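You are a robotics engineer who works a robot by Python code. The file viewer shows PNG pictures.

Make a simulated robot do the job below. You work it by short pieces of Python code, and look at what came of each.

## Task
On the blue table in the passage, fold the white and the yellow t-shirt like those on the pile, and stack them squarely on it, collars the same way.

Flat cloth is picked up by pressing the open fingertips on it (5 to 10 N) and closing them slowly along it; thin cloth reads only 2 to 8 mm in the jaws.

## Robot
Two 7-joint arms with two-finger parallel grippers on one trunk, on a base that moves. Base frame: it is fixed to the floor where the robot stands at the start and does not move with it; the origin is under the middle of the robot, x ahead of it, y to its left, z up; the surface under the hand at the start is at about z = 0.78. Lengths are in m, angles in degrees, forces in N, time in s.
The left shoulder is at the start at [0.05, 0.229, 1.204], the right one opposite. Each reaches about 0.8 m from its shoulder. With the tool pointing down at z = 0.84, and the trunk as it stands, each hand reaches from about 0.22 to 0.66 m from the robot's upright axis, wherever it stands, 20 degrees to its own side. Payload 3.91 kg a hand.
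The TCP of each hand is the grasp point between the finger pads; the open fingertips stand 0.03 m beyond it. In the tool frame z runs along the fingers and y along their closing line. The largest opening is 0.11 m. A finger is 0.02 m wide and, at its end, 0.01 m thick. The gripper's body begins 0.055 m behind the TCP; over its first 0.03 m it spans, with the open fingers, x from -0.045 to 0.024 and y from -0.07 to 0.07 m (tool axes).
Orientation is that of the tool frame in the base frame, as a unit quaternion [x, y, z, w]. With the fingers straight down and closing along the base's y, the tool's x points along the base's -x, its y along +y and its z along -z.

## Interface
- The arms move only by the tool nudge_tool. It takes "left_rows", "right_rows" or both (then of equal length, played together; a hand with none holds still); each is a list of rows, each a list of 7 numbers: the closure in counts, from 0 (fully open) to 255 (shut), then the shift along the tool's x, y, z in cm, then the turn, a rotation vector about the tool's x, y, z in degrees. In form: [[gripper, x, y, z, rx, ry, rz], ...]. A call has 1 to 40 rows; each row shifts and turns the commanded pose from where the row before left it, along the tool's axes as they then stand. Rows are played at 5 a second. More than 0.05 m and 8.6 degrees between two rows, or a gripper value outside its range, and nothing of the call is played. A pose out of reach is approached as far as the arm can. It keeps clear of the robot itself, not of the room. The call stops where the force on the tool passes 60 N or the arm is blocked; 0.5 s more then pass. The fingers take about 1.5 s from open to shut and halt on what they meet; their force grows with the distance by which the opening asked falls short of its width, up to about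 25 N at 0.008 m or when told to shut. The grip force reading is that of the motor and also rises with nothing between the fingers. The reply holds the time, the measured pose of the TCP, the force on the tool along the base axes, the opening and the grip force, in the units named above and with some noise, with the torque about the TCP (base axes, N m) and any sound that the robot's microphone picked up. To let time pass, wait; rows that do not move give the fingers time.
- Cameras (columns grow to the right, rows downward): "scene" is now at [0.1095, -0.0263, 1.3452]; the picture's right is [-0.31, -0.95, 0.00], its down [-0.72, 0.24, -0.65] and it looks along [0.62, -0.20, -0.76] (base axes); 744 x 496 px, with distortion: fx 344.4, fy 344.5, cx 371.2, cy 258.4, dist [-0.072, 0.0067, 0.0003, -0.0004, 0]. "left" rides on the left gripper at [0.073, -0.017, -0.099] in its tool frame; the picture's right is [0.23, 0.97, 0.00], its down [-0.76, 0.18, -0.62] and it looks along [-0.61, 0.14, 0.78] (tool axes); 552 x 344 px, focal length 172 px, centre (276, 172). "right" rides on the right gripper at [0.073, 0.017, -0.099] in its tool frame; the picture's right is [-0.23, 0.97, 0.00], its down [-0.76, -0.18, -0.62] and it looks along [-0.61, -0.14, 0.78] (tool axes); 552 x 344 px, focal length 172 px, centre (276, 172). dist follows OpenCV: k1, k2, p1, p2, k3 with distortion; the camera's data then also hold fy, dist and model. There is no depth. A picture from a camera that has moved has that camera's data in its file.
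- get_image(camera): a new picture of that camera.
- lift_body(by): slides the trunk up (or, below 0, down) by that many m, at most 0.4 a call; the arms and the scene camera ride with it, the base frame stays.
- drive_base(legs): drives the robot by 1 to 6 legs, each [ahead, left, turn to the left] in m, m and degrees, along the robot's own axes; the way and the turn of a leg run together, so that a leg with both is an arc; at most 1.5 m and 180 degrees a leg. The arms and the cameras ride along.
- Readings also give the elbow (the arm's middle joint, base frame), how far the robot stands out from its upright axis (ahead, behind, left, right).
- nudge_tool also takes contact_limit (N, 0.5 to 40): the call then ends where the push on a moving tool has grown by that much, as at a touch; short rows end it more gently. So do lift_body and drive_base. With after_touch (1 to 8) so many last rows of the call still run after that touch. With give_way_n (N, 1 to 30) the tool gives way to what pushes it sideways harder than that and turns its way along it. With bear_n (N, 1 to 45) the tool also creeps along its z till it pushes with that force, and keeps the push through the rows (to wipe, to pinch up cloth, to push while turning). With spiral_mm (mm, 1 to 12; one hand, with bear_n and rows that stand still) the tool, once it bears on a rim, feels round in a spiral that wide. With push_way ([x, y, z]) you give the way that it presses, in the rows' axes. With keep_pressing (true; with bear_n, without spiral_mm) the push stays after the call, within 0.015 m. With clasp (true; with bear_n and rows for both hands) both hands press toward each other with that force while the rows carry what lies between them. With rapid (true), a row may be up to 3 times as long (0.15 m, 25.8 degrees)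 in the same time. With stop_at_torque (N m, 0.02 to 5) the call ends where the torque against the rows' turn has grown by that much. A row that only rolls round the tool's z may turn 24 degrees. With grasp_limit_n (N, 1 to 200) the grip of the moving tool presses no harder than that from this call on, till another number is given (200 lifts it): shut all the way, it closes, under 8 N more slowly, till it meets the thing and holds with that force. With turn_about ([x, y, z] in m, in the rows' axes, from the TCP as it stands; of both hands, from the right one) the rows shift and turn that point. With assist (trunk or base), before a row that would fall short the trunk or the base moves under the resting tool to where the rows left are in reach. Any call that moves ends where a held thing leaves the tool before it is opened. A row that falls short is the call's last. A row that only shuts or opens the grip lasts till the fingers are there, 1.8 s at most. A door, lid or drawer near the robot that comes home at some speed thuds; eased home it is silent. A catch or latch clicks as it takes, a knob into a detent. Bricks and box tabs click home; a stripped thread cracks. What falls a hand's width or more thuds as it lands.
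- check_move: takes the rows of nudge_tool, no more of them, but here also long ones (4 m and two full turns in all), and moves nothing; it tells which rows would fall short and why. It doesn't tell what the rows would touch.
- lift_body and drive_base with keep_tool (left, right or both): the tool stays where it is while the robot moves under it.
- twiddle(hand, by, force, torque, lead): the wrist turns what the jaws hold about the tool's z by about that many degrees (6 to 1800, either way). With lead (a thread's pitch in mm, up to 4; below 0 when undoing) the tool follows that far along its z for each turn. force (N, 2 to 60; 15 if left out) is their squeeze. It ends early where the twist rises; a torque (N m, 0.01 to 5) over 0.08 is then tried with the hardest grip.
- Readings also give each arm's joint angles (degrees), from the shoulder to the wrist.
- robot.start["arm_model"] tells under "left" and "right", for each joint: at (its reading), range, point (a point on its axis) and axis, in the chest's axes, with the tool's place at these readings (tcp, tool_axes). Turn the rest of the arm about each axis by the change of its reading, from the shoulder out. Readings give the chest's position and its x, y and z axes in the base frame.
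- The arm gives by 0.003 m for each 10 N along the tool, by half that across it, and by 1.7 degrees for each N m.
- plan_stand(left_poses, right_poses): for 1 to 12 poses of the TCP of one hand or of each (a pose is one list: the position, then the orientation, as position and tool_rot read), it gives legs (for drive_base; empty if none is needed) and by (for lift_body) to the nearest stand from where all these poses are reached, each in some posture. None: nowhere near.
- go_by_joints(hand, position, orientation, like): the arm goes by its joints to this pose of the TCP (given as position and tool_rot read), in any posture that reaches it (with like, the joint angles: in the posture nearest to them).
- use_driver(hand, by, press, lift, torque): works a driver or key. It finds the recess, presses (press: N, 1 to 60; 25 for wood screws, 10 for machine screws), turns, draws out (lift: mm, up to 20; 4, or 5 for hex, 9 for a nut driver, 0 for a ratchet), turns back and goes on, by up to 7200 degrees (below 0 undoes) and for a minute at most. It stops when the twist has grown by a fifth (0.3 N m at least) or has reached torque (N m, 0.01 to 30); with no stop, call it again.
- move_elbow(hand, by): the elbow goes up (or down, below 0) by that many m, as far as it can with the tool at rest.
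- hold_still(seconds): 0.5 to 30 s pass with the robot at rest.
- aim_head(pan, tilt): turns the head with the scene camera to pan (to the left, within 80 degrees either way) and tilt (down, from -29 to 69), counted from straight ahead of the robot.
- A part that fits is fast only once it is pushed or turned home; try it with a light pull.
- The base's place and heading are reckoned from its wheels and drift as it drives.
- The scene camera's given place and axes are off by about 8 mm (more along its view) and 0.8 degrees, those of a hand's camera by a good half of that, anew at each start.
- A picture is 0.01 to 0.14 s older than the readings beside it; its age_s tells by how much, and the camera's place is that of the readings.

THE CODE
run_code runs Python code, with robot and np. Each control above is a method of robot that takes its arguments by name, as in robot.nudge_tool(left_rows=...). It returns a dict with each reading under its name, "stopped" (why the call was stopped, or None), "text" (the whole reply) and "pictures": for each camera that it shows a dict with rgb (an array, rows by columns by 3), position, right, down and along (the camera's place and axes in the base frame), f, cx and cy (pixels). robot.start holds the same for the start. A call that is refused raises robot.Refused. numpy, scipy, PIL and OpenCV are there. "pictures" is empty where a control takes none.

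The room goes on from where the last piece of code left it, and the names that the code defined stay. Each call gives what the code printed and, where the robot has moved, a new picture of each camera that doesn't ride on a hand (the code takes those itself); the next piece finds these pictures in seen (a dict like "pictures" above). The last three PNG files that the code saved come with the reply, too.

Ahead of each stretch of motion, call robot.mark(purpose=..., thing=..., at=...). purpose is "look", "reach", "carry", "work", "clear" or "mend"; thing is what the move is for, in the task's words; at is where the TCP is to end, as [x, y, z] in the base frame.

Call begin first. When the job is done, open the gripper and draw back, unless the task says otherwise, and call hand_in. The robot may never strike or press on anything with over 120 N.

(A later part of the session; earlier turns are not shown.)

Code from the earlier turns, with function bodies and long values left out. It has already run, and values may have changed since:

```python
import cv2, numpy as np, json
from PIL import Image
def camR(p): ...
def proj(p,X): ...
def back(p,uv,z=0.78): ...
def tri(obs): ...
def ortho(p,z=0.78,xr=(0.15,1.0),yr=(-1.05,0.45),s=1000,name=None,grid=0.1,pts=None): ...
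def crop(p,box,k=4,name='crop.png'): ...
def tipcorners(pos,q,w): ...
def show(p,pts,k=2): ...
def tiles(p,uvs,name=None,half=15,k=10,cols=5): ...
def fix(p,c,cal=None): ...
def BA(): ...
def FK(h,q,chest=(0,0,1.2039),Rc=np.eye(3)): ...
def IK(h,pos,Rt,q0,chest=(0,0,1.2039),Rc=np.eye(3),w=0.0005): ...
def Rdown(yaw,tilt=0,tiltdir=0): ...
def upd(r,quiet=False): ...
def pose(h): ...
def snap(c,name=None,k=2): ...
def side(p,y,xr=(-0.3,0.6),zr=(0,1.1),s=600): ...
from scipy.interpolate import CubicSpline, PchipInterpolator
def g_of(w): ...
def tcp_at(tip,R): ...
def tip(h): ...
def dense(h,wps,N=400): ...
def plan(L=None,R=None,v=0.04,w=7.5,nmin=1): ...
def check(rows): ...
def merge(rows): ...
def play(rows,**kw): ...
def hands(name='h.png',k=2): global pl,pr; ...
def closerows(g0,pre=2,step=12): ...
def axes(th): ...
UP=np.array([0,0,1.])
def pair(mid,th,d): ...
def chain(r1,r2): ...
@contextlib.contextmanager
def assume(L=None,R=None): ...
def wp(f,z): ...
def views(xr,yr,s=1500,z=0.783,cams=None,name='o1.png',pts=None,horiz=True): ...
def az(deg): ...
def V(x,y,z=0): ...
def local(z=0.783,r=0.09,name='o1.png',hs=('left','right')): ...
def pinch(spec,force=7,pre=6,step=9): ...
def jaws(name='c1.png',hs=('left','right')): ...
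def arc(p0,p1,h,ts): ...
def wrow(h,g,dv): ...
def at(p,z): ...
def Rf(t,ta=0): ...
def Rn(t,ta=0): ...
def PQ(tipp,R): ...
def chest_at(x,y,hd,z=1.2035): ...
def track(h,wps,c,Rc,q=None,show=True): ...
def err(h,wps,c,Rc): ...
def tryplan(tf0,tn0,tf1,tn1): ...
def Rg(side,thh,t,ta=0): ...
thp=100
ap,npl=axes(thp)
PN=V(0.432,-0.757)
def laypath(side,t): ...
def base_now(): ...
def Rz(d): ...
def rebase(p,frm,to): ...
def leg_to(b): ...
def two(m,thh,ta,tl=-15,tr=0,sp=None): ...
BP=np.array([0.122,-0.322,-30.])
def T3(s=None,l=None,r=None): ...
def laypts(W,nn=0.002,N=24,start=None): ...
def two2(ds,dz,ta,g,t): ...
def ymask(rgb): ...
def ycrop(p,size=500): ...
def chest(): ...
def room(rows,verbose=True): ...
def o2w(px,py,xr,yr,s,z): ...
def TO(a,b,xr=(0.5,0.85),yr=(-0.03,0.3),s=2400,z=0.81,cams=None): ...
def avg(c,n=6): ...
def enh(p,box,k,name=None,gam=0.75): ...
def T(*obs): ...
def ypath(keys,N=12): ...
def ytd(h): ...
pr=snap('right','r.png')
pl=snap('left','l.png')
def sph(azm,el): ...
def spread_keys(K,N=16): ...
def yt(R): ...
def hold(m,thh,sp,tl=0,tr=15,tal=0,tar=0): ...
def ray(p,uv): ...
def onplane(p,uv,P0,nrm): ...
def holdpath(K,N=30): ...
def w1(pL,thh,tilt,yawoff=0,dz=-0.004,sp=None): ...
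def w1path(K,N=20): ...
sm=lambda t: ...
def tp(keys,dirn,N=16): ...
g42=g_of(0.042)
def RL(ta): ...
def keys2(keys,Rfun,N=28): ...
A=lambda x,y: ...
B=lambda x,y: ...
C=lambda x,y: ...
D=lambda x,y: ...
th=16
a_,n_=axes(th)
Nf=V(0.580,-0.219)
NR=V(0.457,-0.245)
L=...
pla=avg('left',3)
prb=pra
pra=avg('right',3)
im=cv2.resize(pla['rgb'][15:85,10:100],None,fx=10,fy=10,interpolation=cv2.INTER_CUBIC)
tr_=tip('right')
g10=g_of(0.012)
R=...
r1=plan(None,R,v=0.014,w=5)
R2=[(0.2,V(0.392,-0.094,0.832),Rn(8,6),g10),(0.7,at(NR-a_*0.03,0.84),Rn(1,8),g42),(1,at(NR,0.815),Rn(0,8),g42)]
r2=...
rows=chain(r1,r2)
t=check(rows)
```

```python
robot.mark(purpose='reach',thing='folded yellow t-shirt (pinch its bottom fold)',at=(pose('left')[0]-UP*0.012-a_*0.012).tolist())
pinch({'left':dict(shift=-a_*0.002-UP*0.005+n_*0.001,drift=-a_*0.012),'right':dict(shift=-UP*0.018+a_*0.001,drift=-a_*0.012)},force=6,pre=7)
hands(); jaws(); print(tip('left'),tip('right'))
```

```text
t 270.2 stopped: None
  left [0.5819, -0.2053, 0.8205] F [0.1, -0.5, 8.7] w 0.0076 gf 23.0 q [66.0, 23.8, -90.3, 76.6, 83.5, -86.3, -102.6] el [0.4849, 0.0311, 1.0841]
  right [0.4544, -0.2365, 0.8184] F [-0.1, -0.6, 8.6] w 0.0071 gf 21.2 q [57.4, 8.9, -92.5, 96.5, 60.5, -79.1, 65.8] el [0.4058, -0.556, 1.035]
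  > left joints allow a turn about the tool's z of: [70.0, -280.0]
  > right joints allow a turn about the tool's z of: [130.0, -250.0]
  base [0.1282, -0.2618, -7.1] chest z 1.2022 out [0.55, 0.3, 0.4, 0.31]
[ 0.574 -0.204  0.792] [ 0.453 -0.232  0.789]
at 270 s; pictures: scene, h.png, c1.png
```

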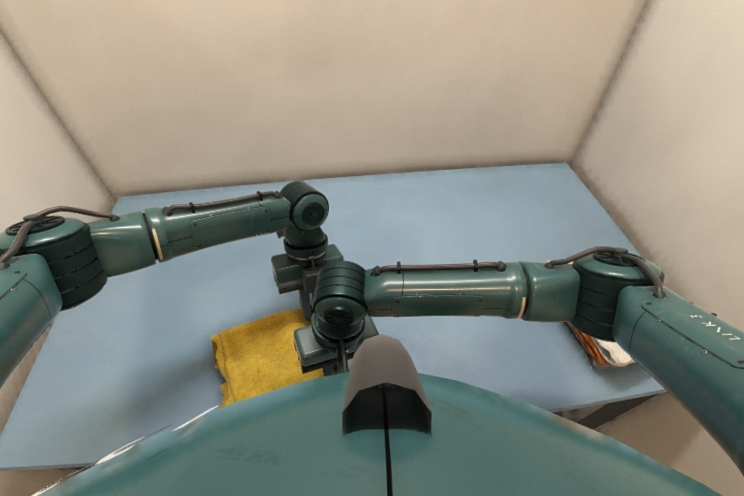

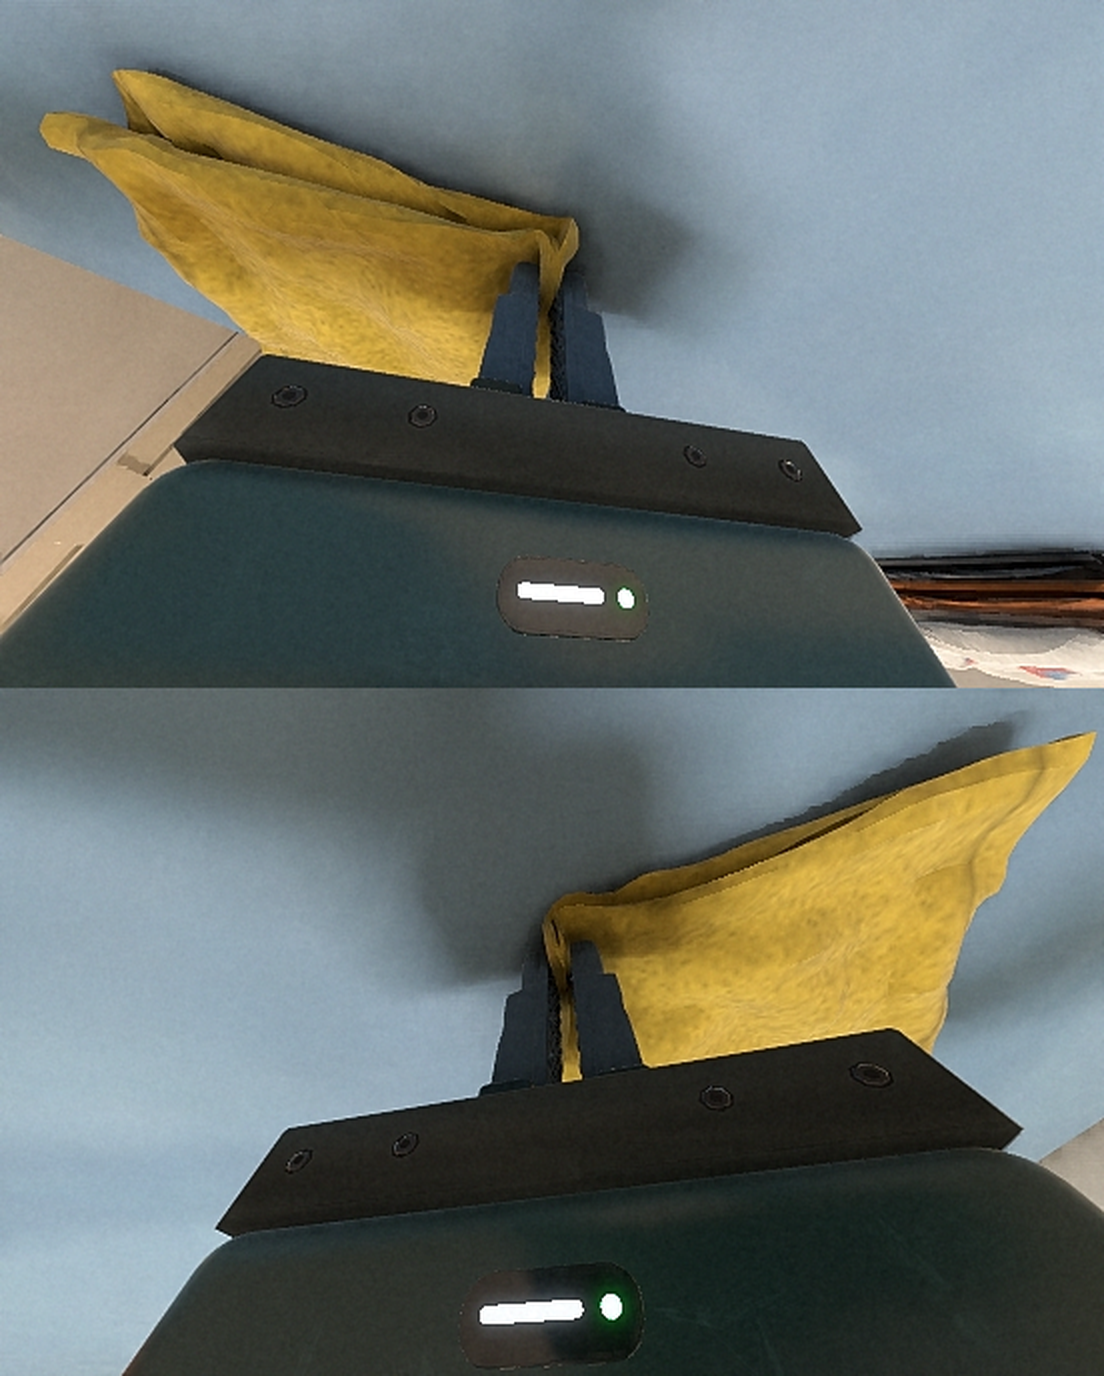

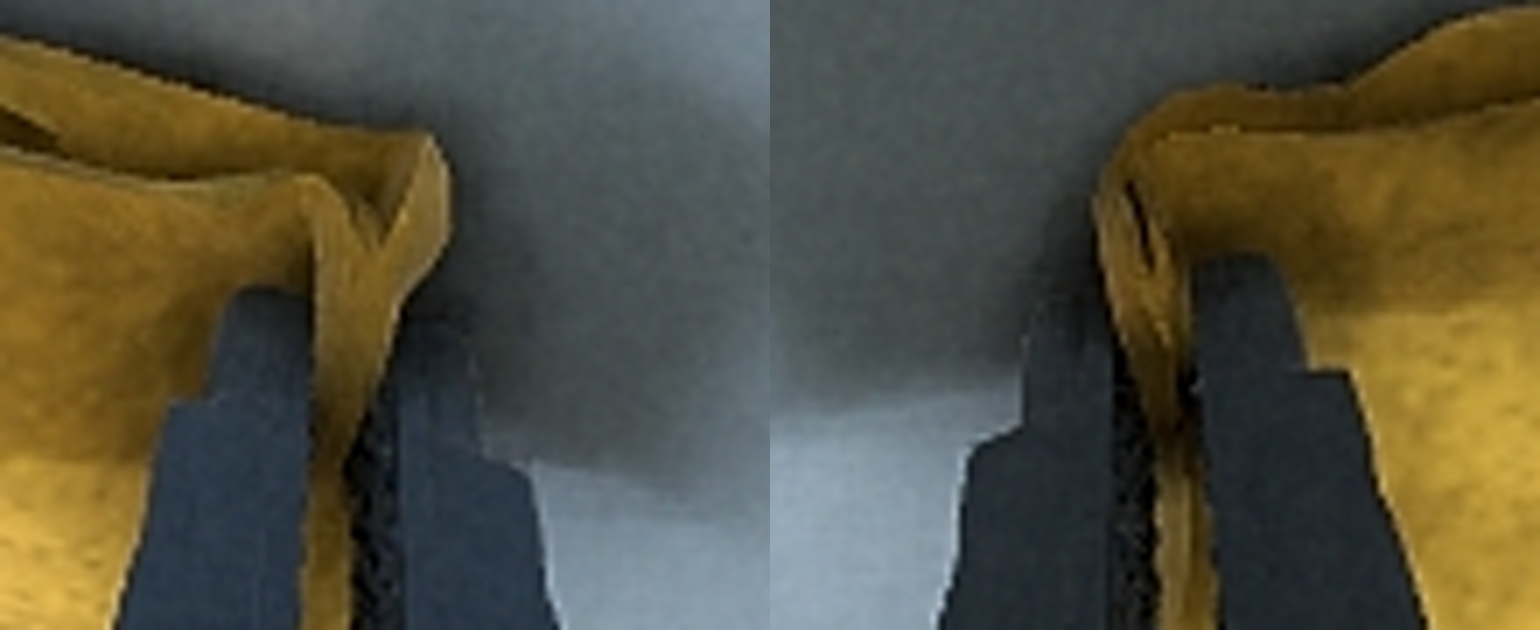

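```python
print(PN,ap,npl,thp,BP)
b0=base_now(); dd=Rz(b0[2])@V(0.009,0)
dv=tip('left')-tip('right'); sep0=dv@n_; sk0=dv@a_; dzLR=dv[2]; print(sep0,sk0,dzLR)
sepT=(dv-dd)@n_; skT=(dv-dd)@a_
def two2(m,thh,ta,hd,tl=-15,tr=0):
    a,n=axes(thh); d=n*sepT+a*skT+Rz(hd)@V(0.009,0)+UP*dzLR
    return (m+d/2,Rg('left',thh,tl,ta)),(m-d/2,Rg('right',thh,tr,ta))
mP=at(PN+ap*0.205+npl*0.003,1.075)
m1=rebase(mP,BP,b0); th1=thp+(b0[2]-BP[2]); print(mP,m1,th1)
m0=(tip('left')+tip('right'))/2
K=[(0,m0,th,8),(0.1,at(m0-a_*0.008,0.835),th,4),(0.3,at(m0-a_*0.05+V(0.005,0),0.94),th+3,-8),(0.47,V(0.525,-0.20,1.025),th+16,-20),(0.75,at(m1*0.6+V(0.525,-0.2)*0.4,1.065),78,-34),(1,m1,th1,-45)]
f=PchipInterpolator([k[0] for k in K],np.array([np.r_[k[1],k[2:]] for k in K])); L=[];R=[]
for t in np.linspace(0,1,31)[1:]:
    v=f(t); l,r_=two2(v[:3],v[3],v[4],b0[2]); L.append((t,*l,255)); R.append((t,*r_,255))
rows=plan(L,R,v=0.025,w=6); t=check(rows); o=room(rows); print(np.round(o['left'][2]).astype(int)); print(np.round(o['right'][2]).astype(int))
c,Rc=chest_at(*BP); ql=o['left'][2][-1]; qr=o['right'][2][-1]
W=[two2(at(PN+ap*s+npl*0.003,z),thp,ta,BP[2]) for s,z,ta in [(0.205,1.075,-45),(0.195,1.02,-45),(0.12,0.975,-42),(0.06,0.915,-36),(0.015,0.865,-30)]]
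track('left',[w[0] for w in W],c,Rc,ql); track('right',[w[1] for w in W],c,Rc,qr)
```

```text
[ 0.432 -0.757  0.   ] [0.985 0.174 0.   ] [-0.174  0.985  0.   ] 100 [  0.122  -0.322 -30.   ]
0.12354459641569274 0.005512533307008859 0.0030291493027648775
[ 0.633 -0.718  1.075] [ 0.754 -0.428  1.075] 122.9
CHECK n= 29 every row is in reach
ROOM left elbow y -0.121..0.169 zmin 1.11 hand y -0.471..-0.031 xmax 0.763 zmin 0.848 ikerr 0.00 qend [ 88  -4 -82  71  38 -97  12]
ROOM right elbow y -0.707..-0.449 zmin 1.06 hand y -0.611..-0.085 xmax 0.815 zmin 0.845 ikerr 0.00 qend [ 89  38 -83  77  88 -51 -91]
[[  70   32  -86   88   87  -88 -101]
 [  72   44  -80  100   93  -88 -101]
 [  76   51  -73  107   99  -86  -97]
 [  78   53  -69  110   98  -79  -83]
 [  79   49  -69  110   89  -74  -67]
 [  81   42  -71  108   77  -72  -48]
 [  82   33  -73  105   62  -76  -27]
 [  84   20  -77   98   49  -85   -7]
 [  87    5  -81   83   41  -94    7]
 [  88   -4  -82   71   38  -97   12]]
[[  63    3  -90   99   64  -90   72]
 [  71   -7  -87   95   70 -102   76]
 [  80  -12  -84   94   77 -112   73]
 [  93   -7  -87   99   83 -112   59]
 [  97    4  -89  104   77 -108   39]
 [  99   16  -91  107   70  -99   18]
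 [  99   27  -93  106   64  -85   -6]
 [  97   36  -92  100   65  -67  -34]
 [  92   39  -87   87   77  -53  -69]
 [  89   38  -83   77   88  -51  -91]]
   left [ 0.628 -0.664  1.077] err 0.00 [ 88  -4 -82  70  38 -97  12] elbow [ 0.524 -0.34   1.194]
   left [ 0.618 -0.666  1.022] err 0.00 [ 83  -5 -86  71  35 -95  16] elbow [ 0.521 -0.341  1.165]
   left [ 0.545 -0.679  0.977] err 0.00 [ 77 -11 -88  72  33 -98  24] elbow [ 0.494 -0.364  1.138]
   left [ 0.485 -0.689  0.917] err 0.00 [ 70 -16 -90  70  33 -96  30] elbow [ 0.466 -0.377  1.105]
   left [ 0.441 -0.697  0.867] err 0.00 [ 64 -19 -92  65  32 -91  33] elbow [ 0.441 -0.383  1.079]
   right [ 0.638 -0.773  1.073] err 0.00 [ 88  38 -83  76  89 -51 -92] elbow [ 0.187 -0.824  1.199]
   right [ 0.629 -0.775  1.018] err 0.00 [ 83  40 -84  79  86 -45 -92] elbow [ 0.176 -0.828  1.175]
   right [ 0.555 -0.788  0.973] err 0.00 [ 79  52 -87  92  83 -43 -90] elbow [ 0.113 -0.847  1.166]
   right [ 0.496 -0.798  0.913] err 0.00 [ 75  58 -90  97  81 -42 -90] elbow [ 0.076 -0.851  1.157]
   right [ 0.451 -0.806  0.863] err 0.00 [ 72  61 -93  98  79 -42 -91] elbow [ 0.059 -0.851  1.149]
at 270 s; pictures: scene
```

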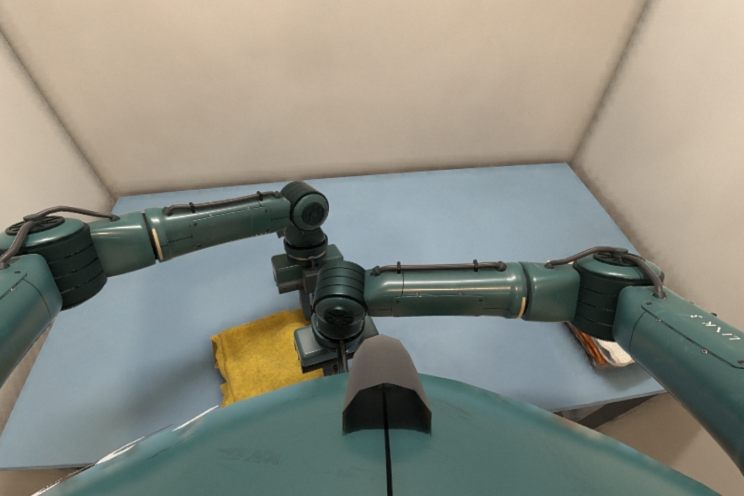

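```python
K=[(0,m0,th,8),(0.1,at(m0-a_*0.008,0.835),th,4),(0.3,at(m0-a_*0.04+V(0.015,0),0.94),th+4,-8),(0.47,V(0.548,-0.215,1.022),th+20,-20),(0.75,at(m1*0.6+V(0.548,-0.215)*0.4,1.065),80,-34),(1,m1,th1,-45)]
f=PchipInterpolator([k[0] for k in K],np.array([np.r_[k[1],k[2:]] for k in K])); L=[];R=[]
for t in np.linspace(0,1,31)[1:]:
    v=f(t); l,r_=two2(v[:3],v[3],v[4],b0[2]); L.append((t,*l,255)); R.append((t,*r_,255))
rows=plan(L,R,v=0.025,w=6); t=check(rows); o=room(rows)
if 'every row is in reach' in t:
    robot.mark(purpose='carry',thing='folded yellow t-shirt (to the pile)',at=tcp_at(*two2(mP,thp,-45,BP[2])[0]).tolist())
    play(rows); hands(); ps=avg('scene',3); print(tip('left'),tip('right'))
    Image.fromarray(ps['rgb']).resize((1488,992),Image.LANCZOS).save('s.png')
```

```text
CHECK n= 28 every row is in reach
ROOM left elbow y -0.122..0.155 zmin 1.11 hand y -0.471..-0.044 xmax 0.763 zmin 0.849 ikerr 0.00 qend [ 88  -4 -82  71  38 -97  12]
ROOM right elbow y -0.703..-0.465 zmin 1.06 hand y -0.611..-0.100 xmax 0.815 zmin 0.846 ikerr 0.00 qend [ 87  37 -80  77  86 -53 -91]
t 276.2 stopped: None
  left [0.7068, -0.3834, 1.0913] F [0.4, -1.4, 0.8] w 0.0065 gf 20.6 q [88.0, -3.9, -83.6, 70.9, 39.0, -96.6, 13.0] el [0.508, -0.121, 1.194]
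  right [0.7619, -0.4864, 1.0916] F [-1.3, 1.9, -0.5] w 0.0065 gf 20.3 q [94.2, 37.8, -92.4, 77.2, 93.4, -46.2, -90.9] el [0.385, -0.7011, 1.2211]
  > left joints allow a turn about the tool's z of: [200.0, -190.0]
  > right joints allow a turn about the tool's z of: [260.0, -80.0]
  base [0.1282, -0.2618, -7.1] chest z 1.2029 out [0.69, 0.3, 0.3, 0.47]
[ 0.728 -0.379  1.071] [ 0.78  -0.475  1.07 ]
at 277 s; pictures: scene, h.png, s.png
```

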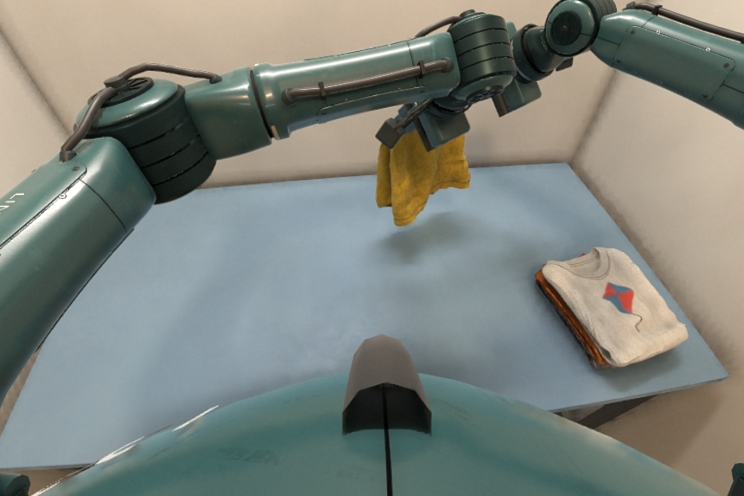

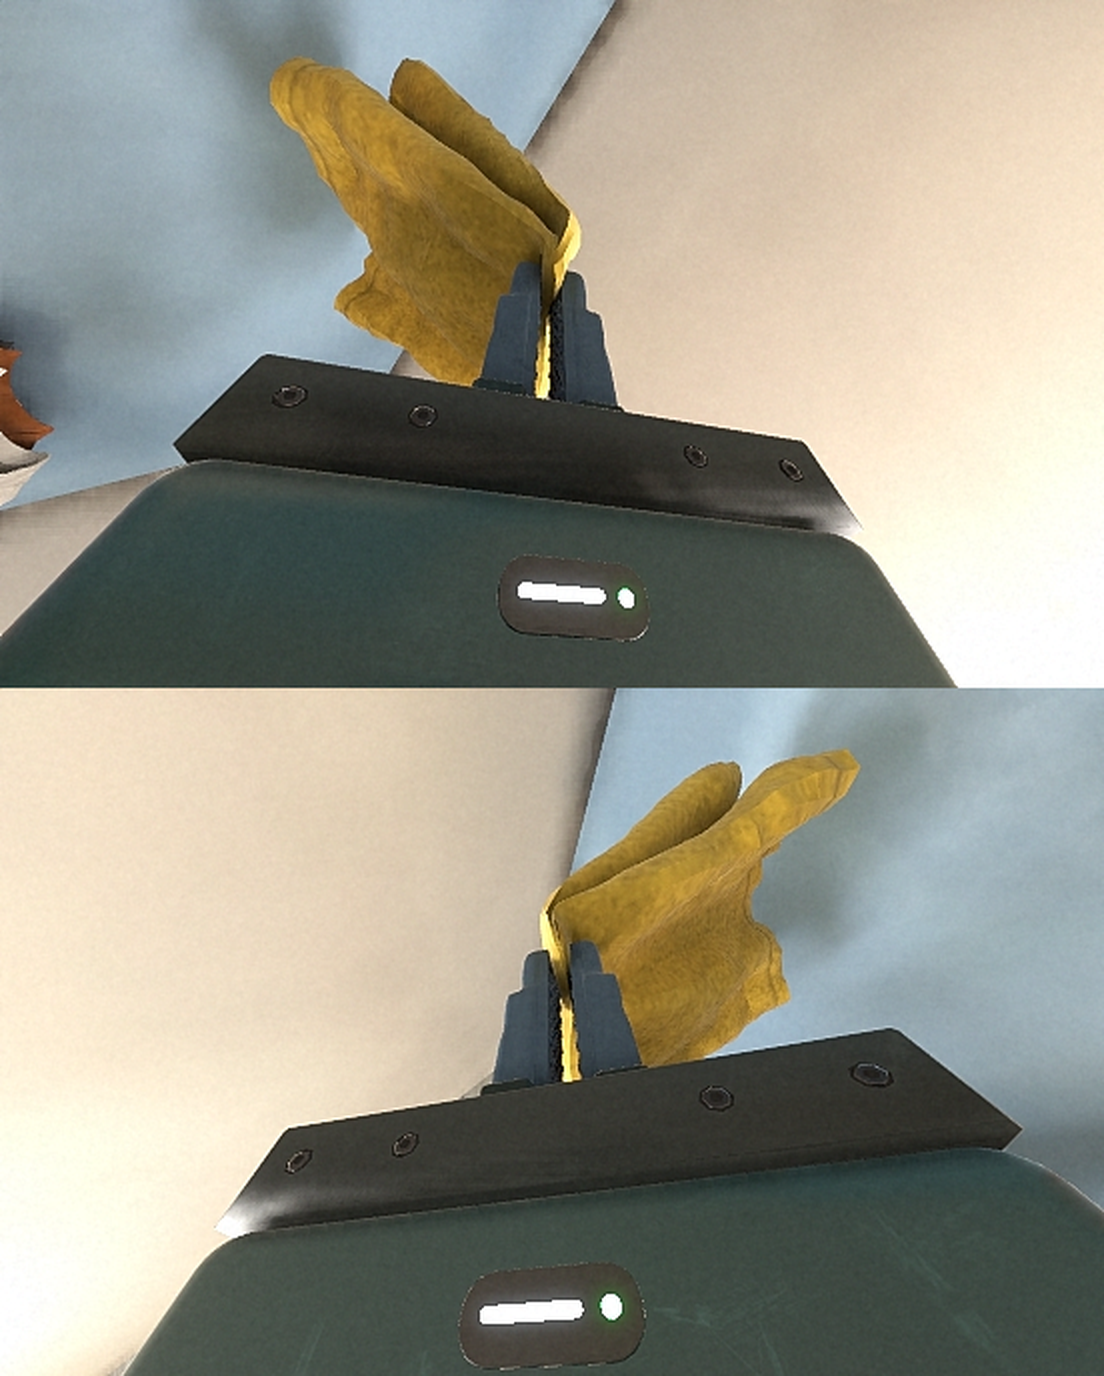

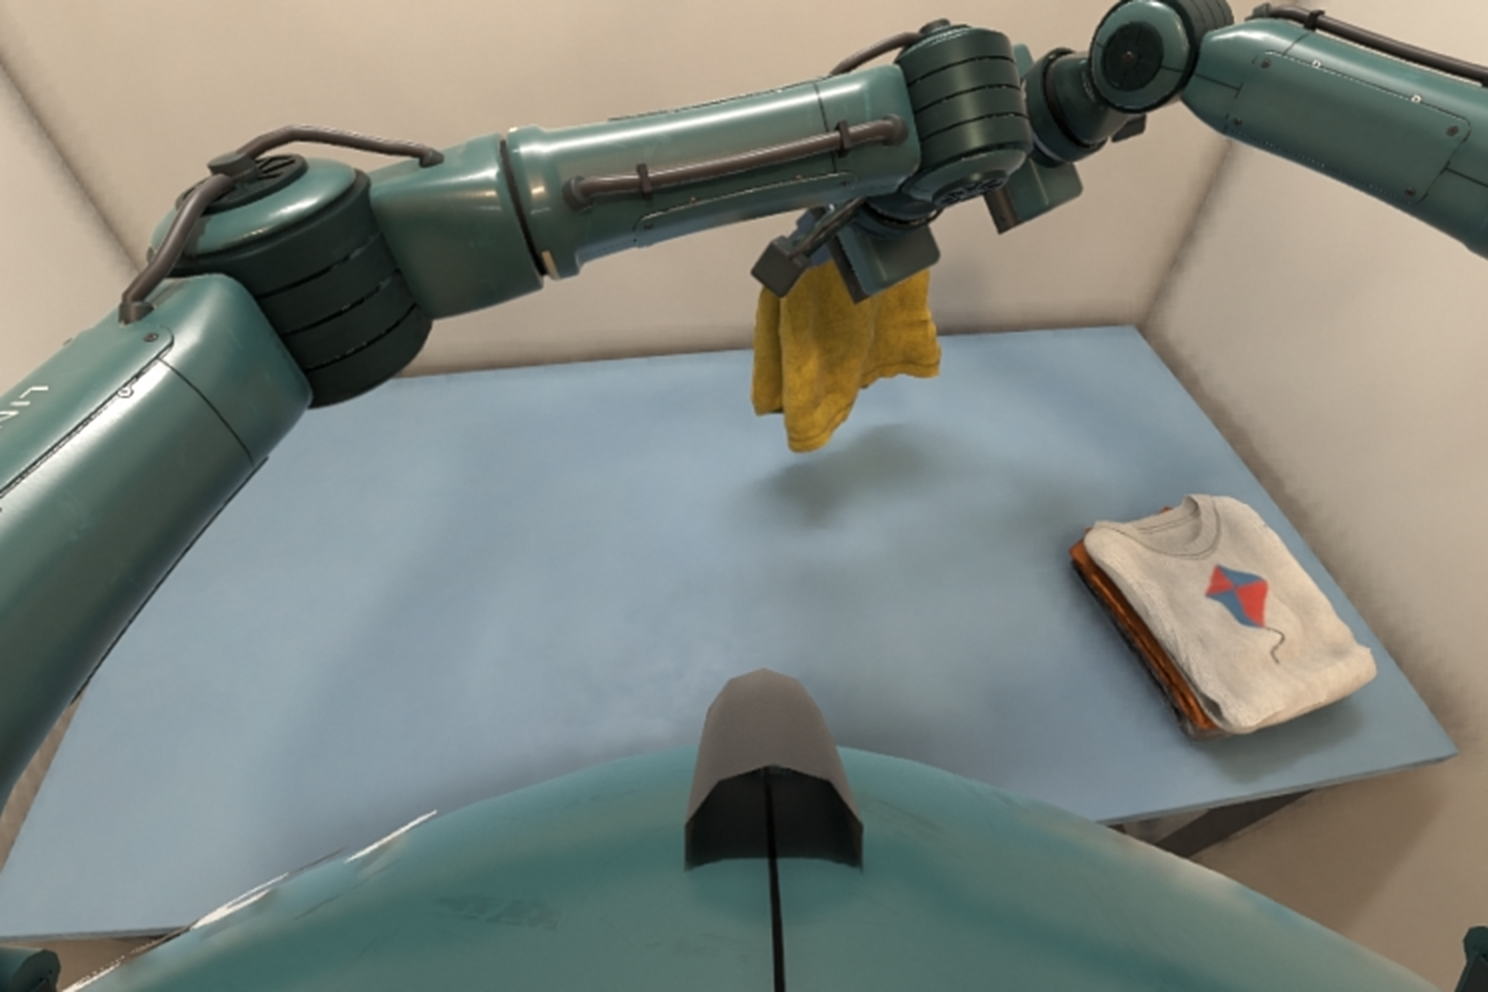

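```python
a1,n1=axes(th1); mid=(tip('left')+tip('right'))/2
def rel(X): return 'a %.3f n %.3f dz %.3f'%((X-mid)@a1,(X-mid)@n1,X[2]-mid[2])
for nm,obs in {'hemL':((pl,(278/2,75/2)),(ps,(797/2,451/2))),'shL':((pl,(408/2,60/2)),(ps,(756/2,413/2))),'hemR':((pr,(850/2,(752-688)/2)),(ps,(940/2,372/2))),
               'hemL lr':((pl,(272/2,90/2)),(pr,(788/2,(995-688)/2))),'hemR lr':((pl,(335/2,305/2)),(pr,(858/2,(765-688)/2)))}.items():
    X,e=T(*obs); print(nm,X,e,rel(X))
def pileview(p,z,name=None,s=2400,sr=(-0.06,0.29),nr=(-0.15,0.15)):
    ss=np.arange(sr[1],sr[0],-1/s); ns=np.arange(nr[1],nr[0],-1/s); N_,S_=np.meshgrid(ns,ss)
    W=PN+S_[...,None]*ap+N_[...,None]*npl; W[...,2]=z
    uv=proj(p,W).astype(np.float32); im=np.ascontiguousarray(cv2.remap(p['rgb'],uv[...,0],uv[...,1],cv2.INTER_CUBIC)); ov=im.copy()
    for v in np.arange(-0.06,0.30,0.02):
        r=int((sr[1]-v)*s); cv2.line(ov,(0,r),(im.shape[1],r),(0,0,0),1); cv2.putText(im,'%.2f'%v,(2,r-2),0,0.4,(255,0,0),1); cv2.putText(ov,'%.2f'%v,(2,r-2),0,0.4,(255,0,0),1)
    for v in np.arange(-0.14,0.15,0.02):
        c_=int((nr[1]-v)*s); cv2.line(ov,(c_,0),(c_,im.shape[0]),(0,0,0),1); cv2.putText(im,'%.2f'%v,(c_+2,12),0,0.4,(255,0,0),1); cv2.putText(ov,'%.2f'%v,(c_+2,12),0,0.4,(255,0,0),1)
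    im=cv2.addWeighted(im,0.78,ov,0.22,0)
    if name: Image.fromarray(im).save(name)
    return im
Image.fromarray(np.hstack([pileview(ps,0.812),pileview(ps,0.835)])).save('o1.png'); ps_pile0=ps
```

```text
hemL [ 0.701 -0.385  0.87 ] [[1.5, -6.2], [3.3, -0.6]] a -0.021 n 0.064 dz -0.200
shL [ 0.765 -0.345  0.866] [[-0.9, 0.9], [-0.8, -0.2]] a 0.054 n 0.063 dz -0.205
hemR [ 0.757 -0.531  0.906] [[0.4, -0.2], [-0.1, -0.1]] a -0.054 n -0.089 dz -0.164
hemL lr [ 0.687 -0.398  0.893] [[-7.2, -0.4], [-4.6, -0.6]] a -0.041 n 0.061 dz -0.177
hemR lr [ 0.755 -0.526  0.908] [[-3.7, 0.8], [-7.1, 1.1]] a -0.053 n -0.084 dz -0.162
at 277 s; pictures: o1.png
```

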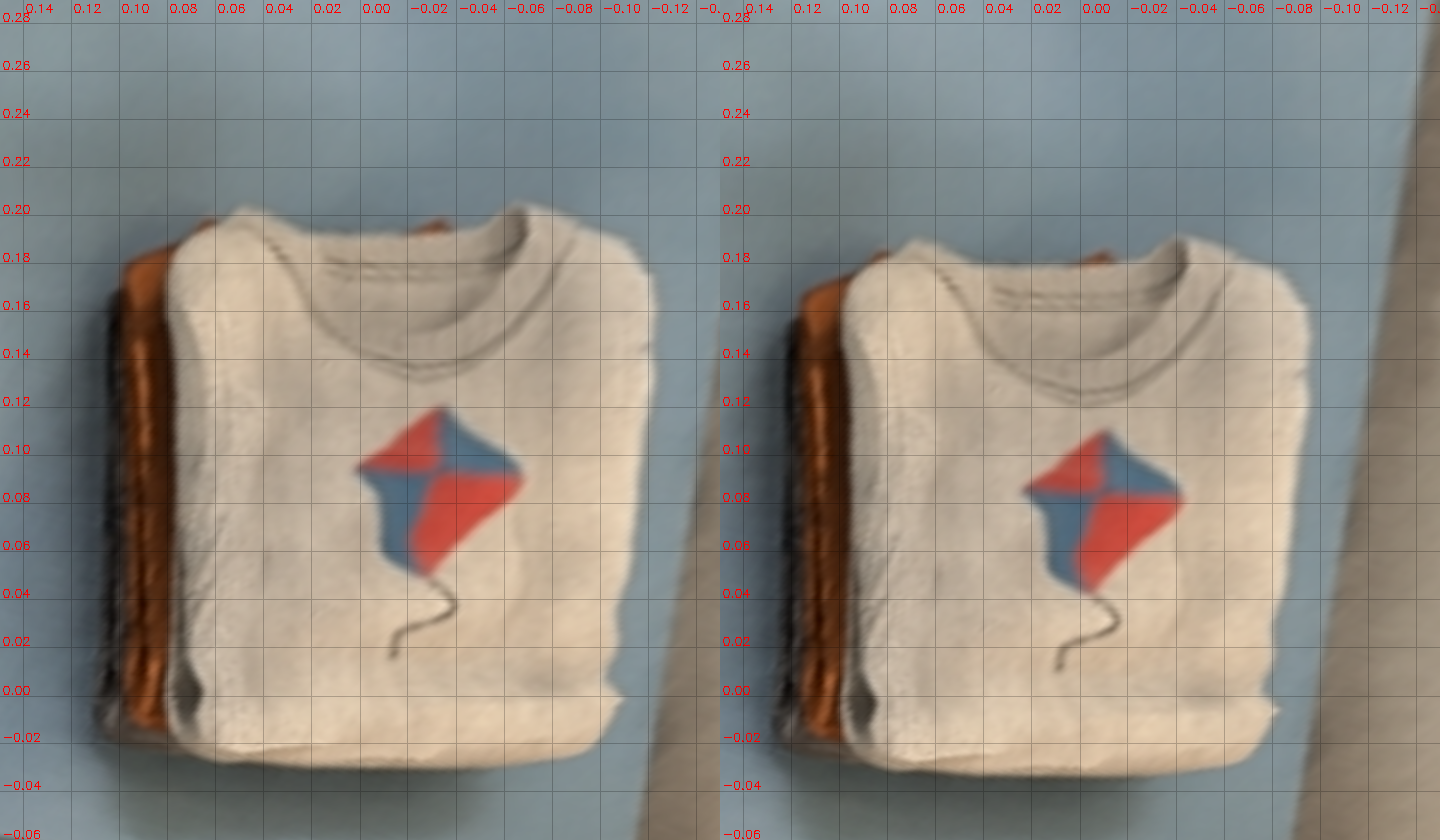

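```python
leg=leg_to(BP); print(leg)
upd(robot.drive_base(legs=[leg]))
hands(); ps=avg('scene',3); pla=avg('left',3); pra=avg('right',3); print(tip('left'),tip('right'))
Image.fromarray(ps['rgb']).resize((1488,992),Image.LANCZOS).save('s.png')
Image.fromarray(np.hstack([pileview(p,0.828,s=2000) for p in (pla,ps,pra)])).save('o1.png')
```

```text
[0.0012883508848876232, -0.060504711816497504, -22.9]
t 278.6 stopped: None
  left [0.6007, -0.6497, 1.0913] F [-0.3, -1.9, 0.6] w 0.0065 gf 20.7 q [88.0, -3.9, -83.6, 70.7, 39.1, -96.5, 12.9] el [0.516, -0.3299, 1.1939]
  right [0.6117, -0.7659, 1.0914] F [-0.4, 2.0, -0.6] w 0.0065 gf 19.7 q [94.2, 37.8, -92.3, 77.0, 93.5, -46.4, -91.0] el [0.182, -0.8199, 1.221]
  base [0.1121, -0.3205, -29.5] chest z 1.2027 out [0.69, 0.3, 0.3, 0.47]
[ 0.622 -0.654  1.071] [ 0.632 -0.762  1.07 ]
at 280 s; pictures: scene, h.png, s.png, o1.png
```

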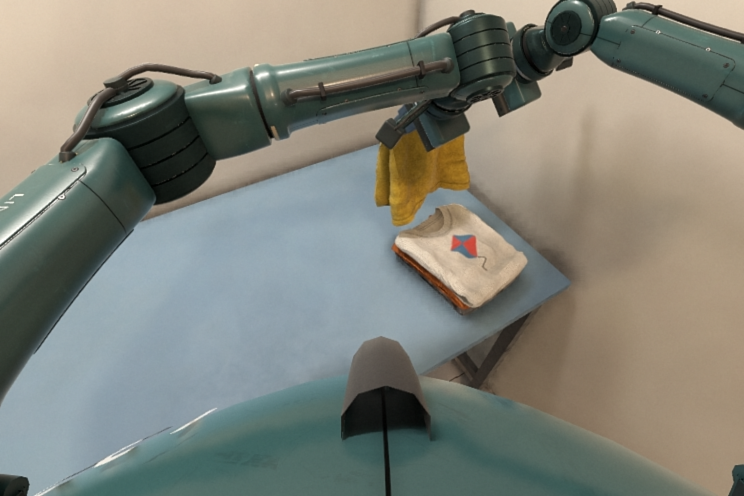

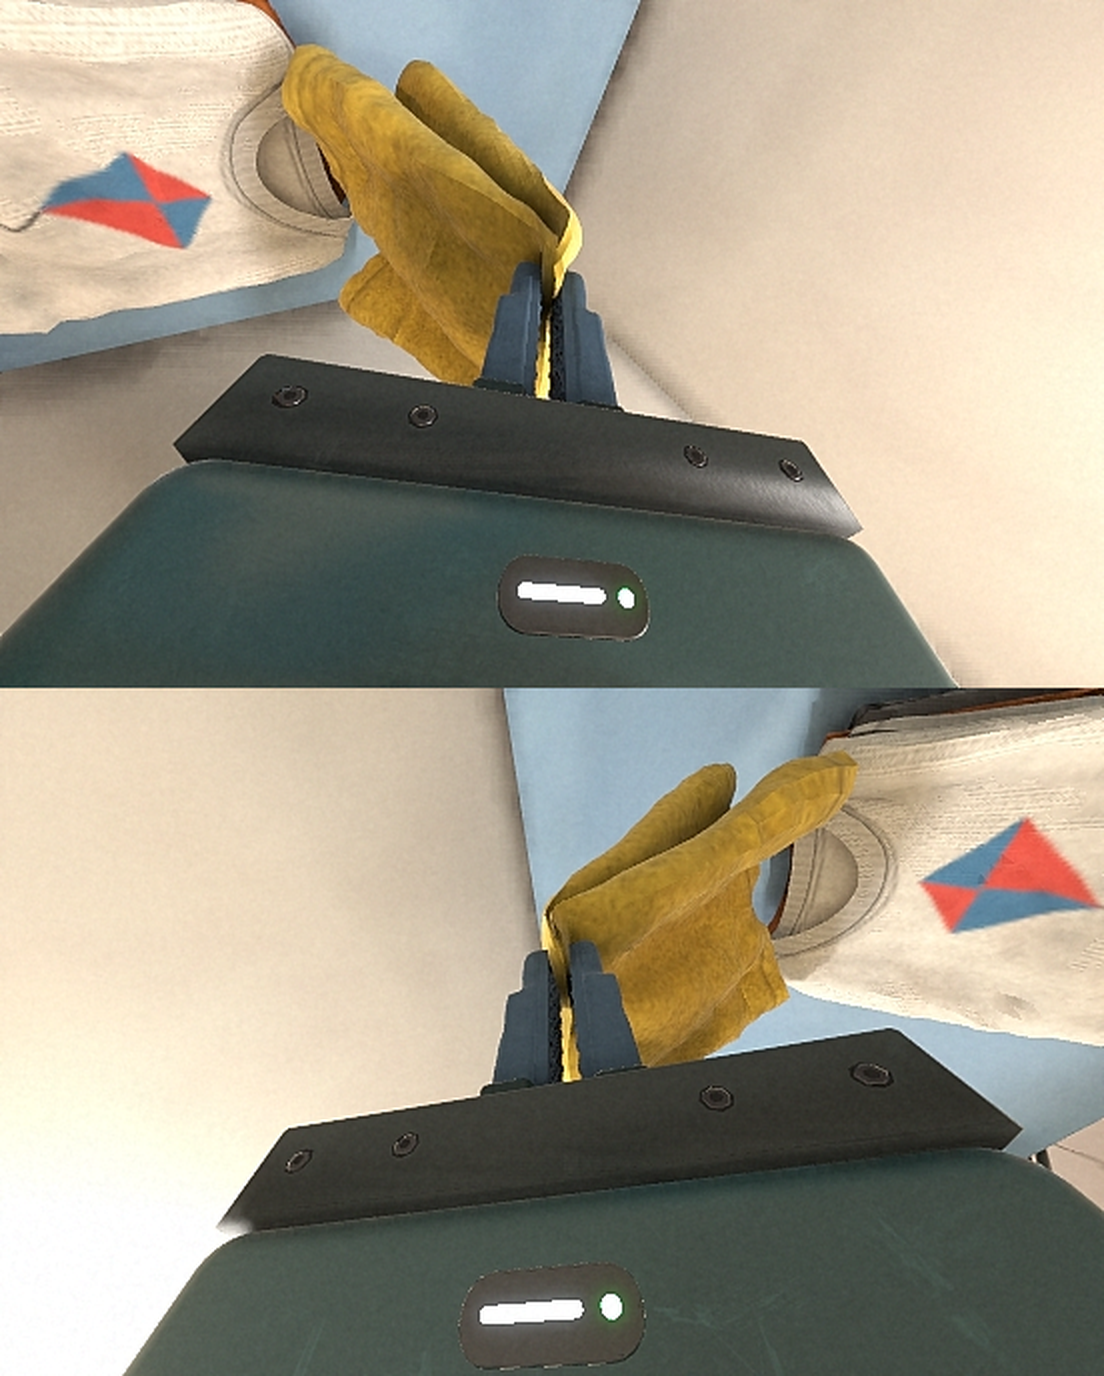

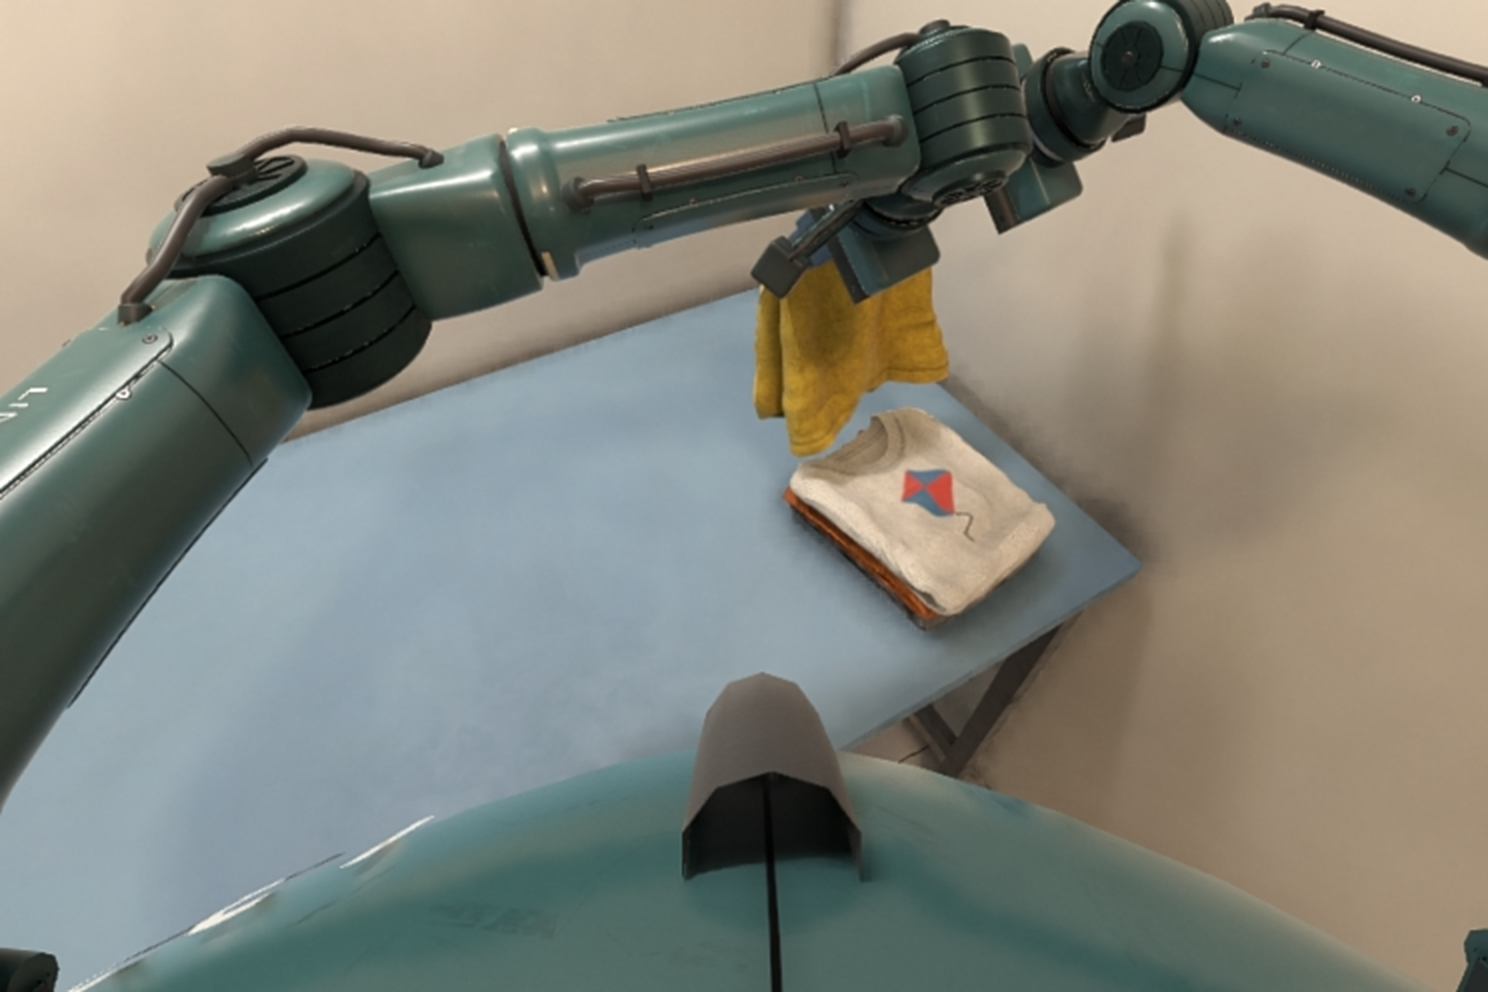

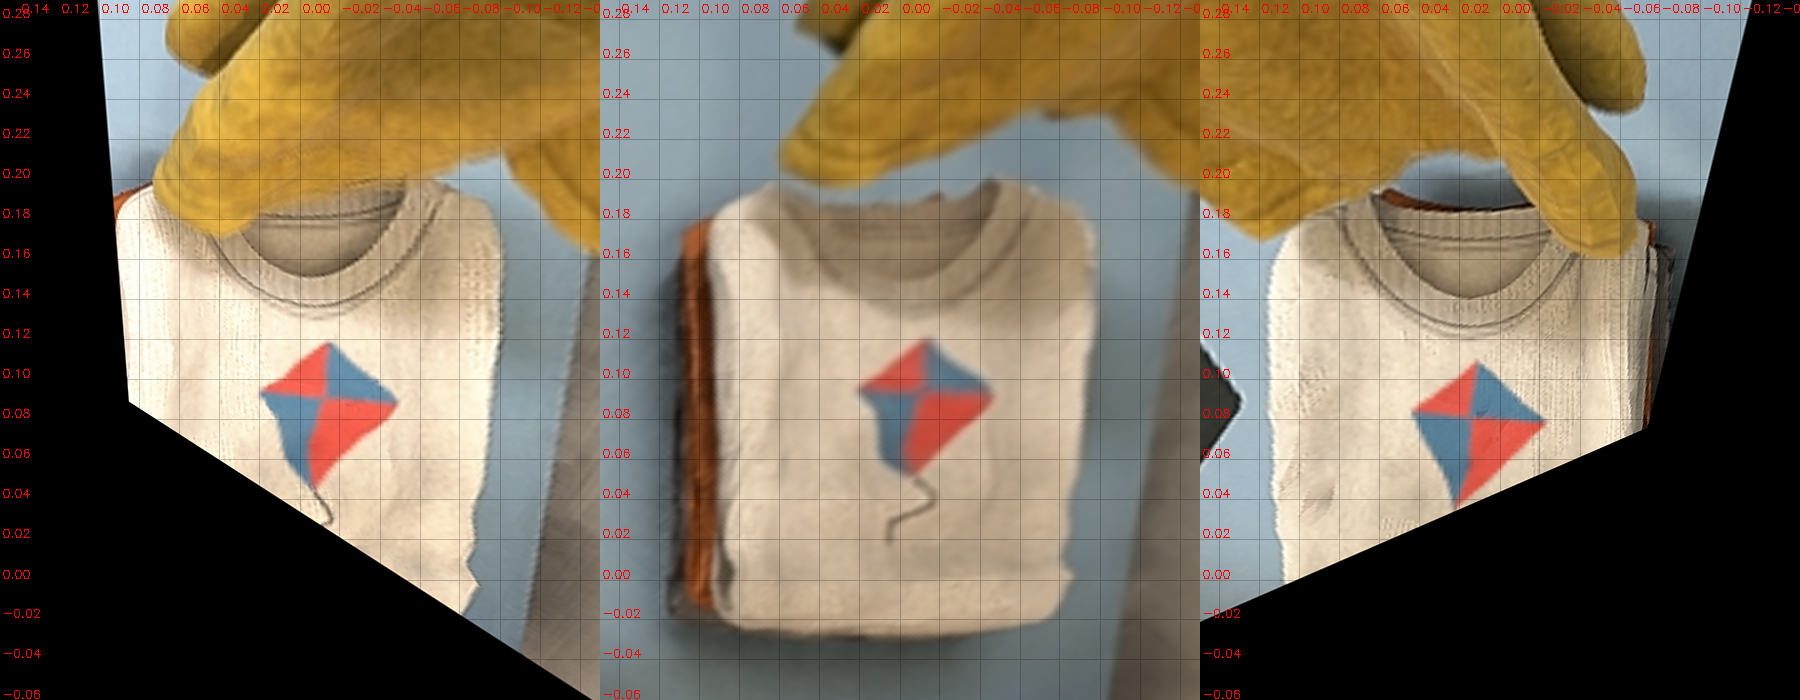

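```python
hd=base_now()[2]; NN=0.008
sepT-=0.002
def lay2(W,ta0,N=20):
    m0=(tip('left')+tip('right'))/2
    f=PchipInterpolator([0]+[w[0] for w in W],np.array([[(m0-PN)@ap,m0[2],ta0,(m0-PN)@npl]]+[[w[1],w[2],w[3],w[4] if len(w)>4 else NN] for w in W]))
    L=[];R=[]
    for t in np.linspace(0,1,N+1)[1:]:
        s_,z,ta,q=f(t); l,r_=two2(at(PN+s_*ap+q*npl,z),thp,ta,hd); L.append((t,*l,255)); R.append((t,*r_,255))
    return L,R
m=(tip('left')+tip('right'))/2; print((m-PN)@ap,(m-PN)@npl)
L,R=lay2([(0.35,0.262,1.035,-46),(0.58,0.274,0.992,-46),(0.78,0.245,0.982,-46),(1,0.195,0.983,-46)],-45)
rows=plan(L,R,v=0.016,w=5); t=check(rows); o=room(rows)
if 'every row is in reach' in t:
    robot.mark(purpose='carry',thing='folded yellow t-shirt (lay it on the pile)',at=tcp_at(*two2(at(PN+0.008*ap+NN*npl,0.862),thp,-25,hd)[0]).tolist())
    play(rows); hands(); ps=avg('scene',3)
    im=cv2.resize(ps['rgb'][130:330,330:580],None,fx=5,fy=5,interpolation=cv2.INTER_CUBIC); Image.fromarray(im).save('s.png')
```

```text
0.20085541535801663 0.014487835154237124
CHECK n= 14 every row is in reach
ROOM left elbow y -0.336..-0.319 zmin 1.15 hand y -0.703..-0.538 xmax 0.729 zmin 0.941 ikerr 0.00 qend [ 80  -6 -90  68  32 -90  18]
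ROOM right elbow y -0.823..-0.781 zmin 1.17 hand y -0.879..-0.714 xmax 0.739 zmin 0.938 ikerr 0.00 qend [ 85  39 -94  77  89 -36 -92]
t 284.8 stopped: None
  left [0.5961, -0.6575, 1.0043] F [-0.3, -1.7, 0.5] w 0.0065 gf 20.9 q [79.6, -5.6, -89.4, 67.9, 32.1, -90.4, 17.8] el [0.5061, -0.336, 1.1479]
  right [0.6056, -0.773, 1.0021] F [-0.4, 2.2, -0.6] w 0.0065 gf 19.5 q [85.1, 39.1, -94.8, 77.3, 88.8, -35.4, -91.5] el [0.1748, -0.8228, 1.1789]
  > left joints allow a turn about the tool's z of: [210.0, -180.0]
  > right joints allow a turn about the tool's z of: [260.0, -80.0]
  base [0.1121, -0.3206, -29.5] chest z 1.2026 out [0.69, 0.3, 0.3, 0.48]
at 286 s; pictures: scene, h.png, s.png
```

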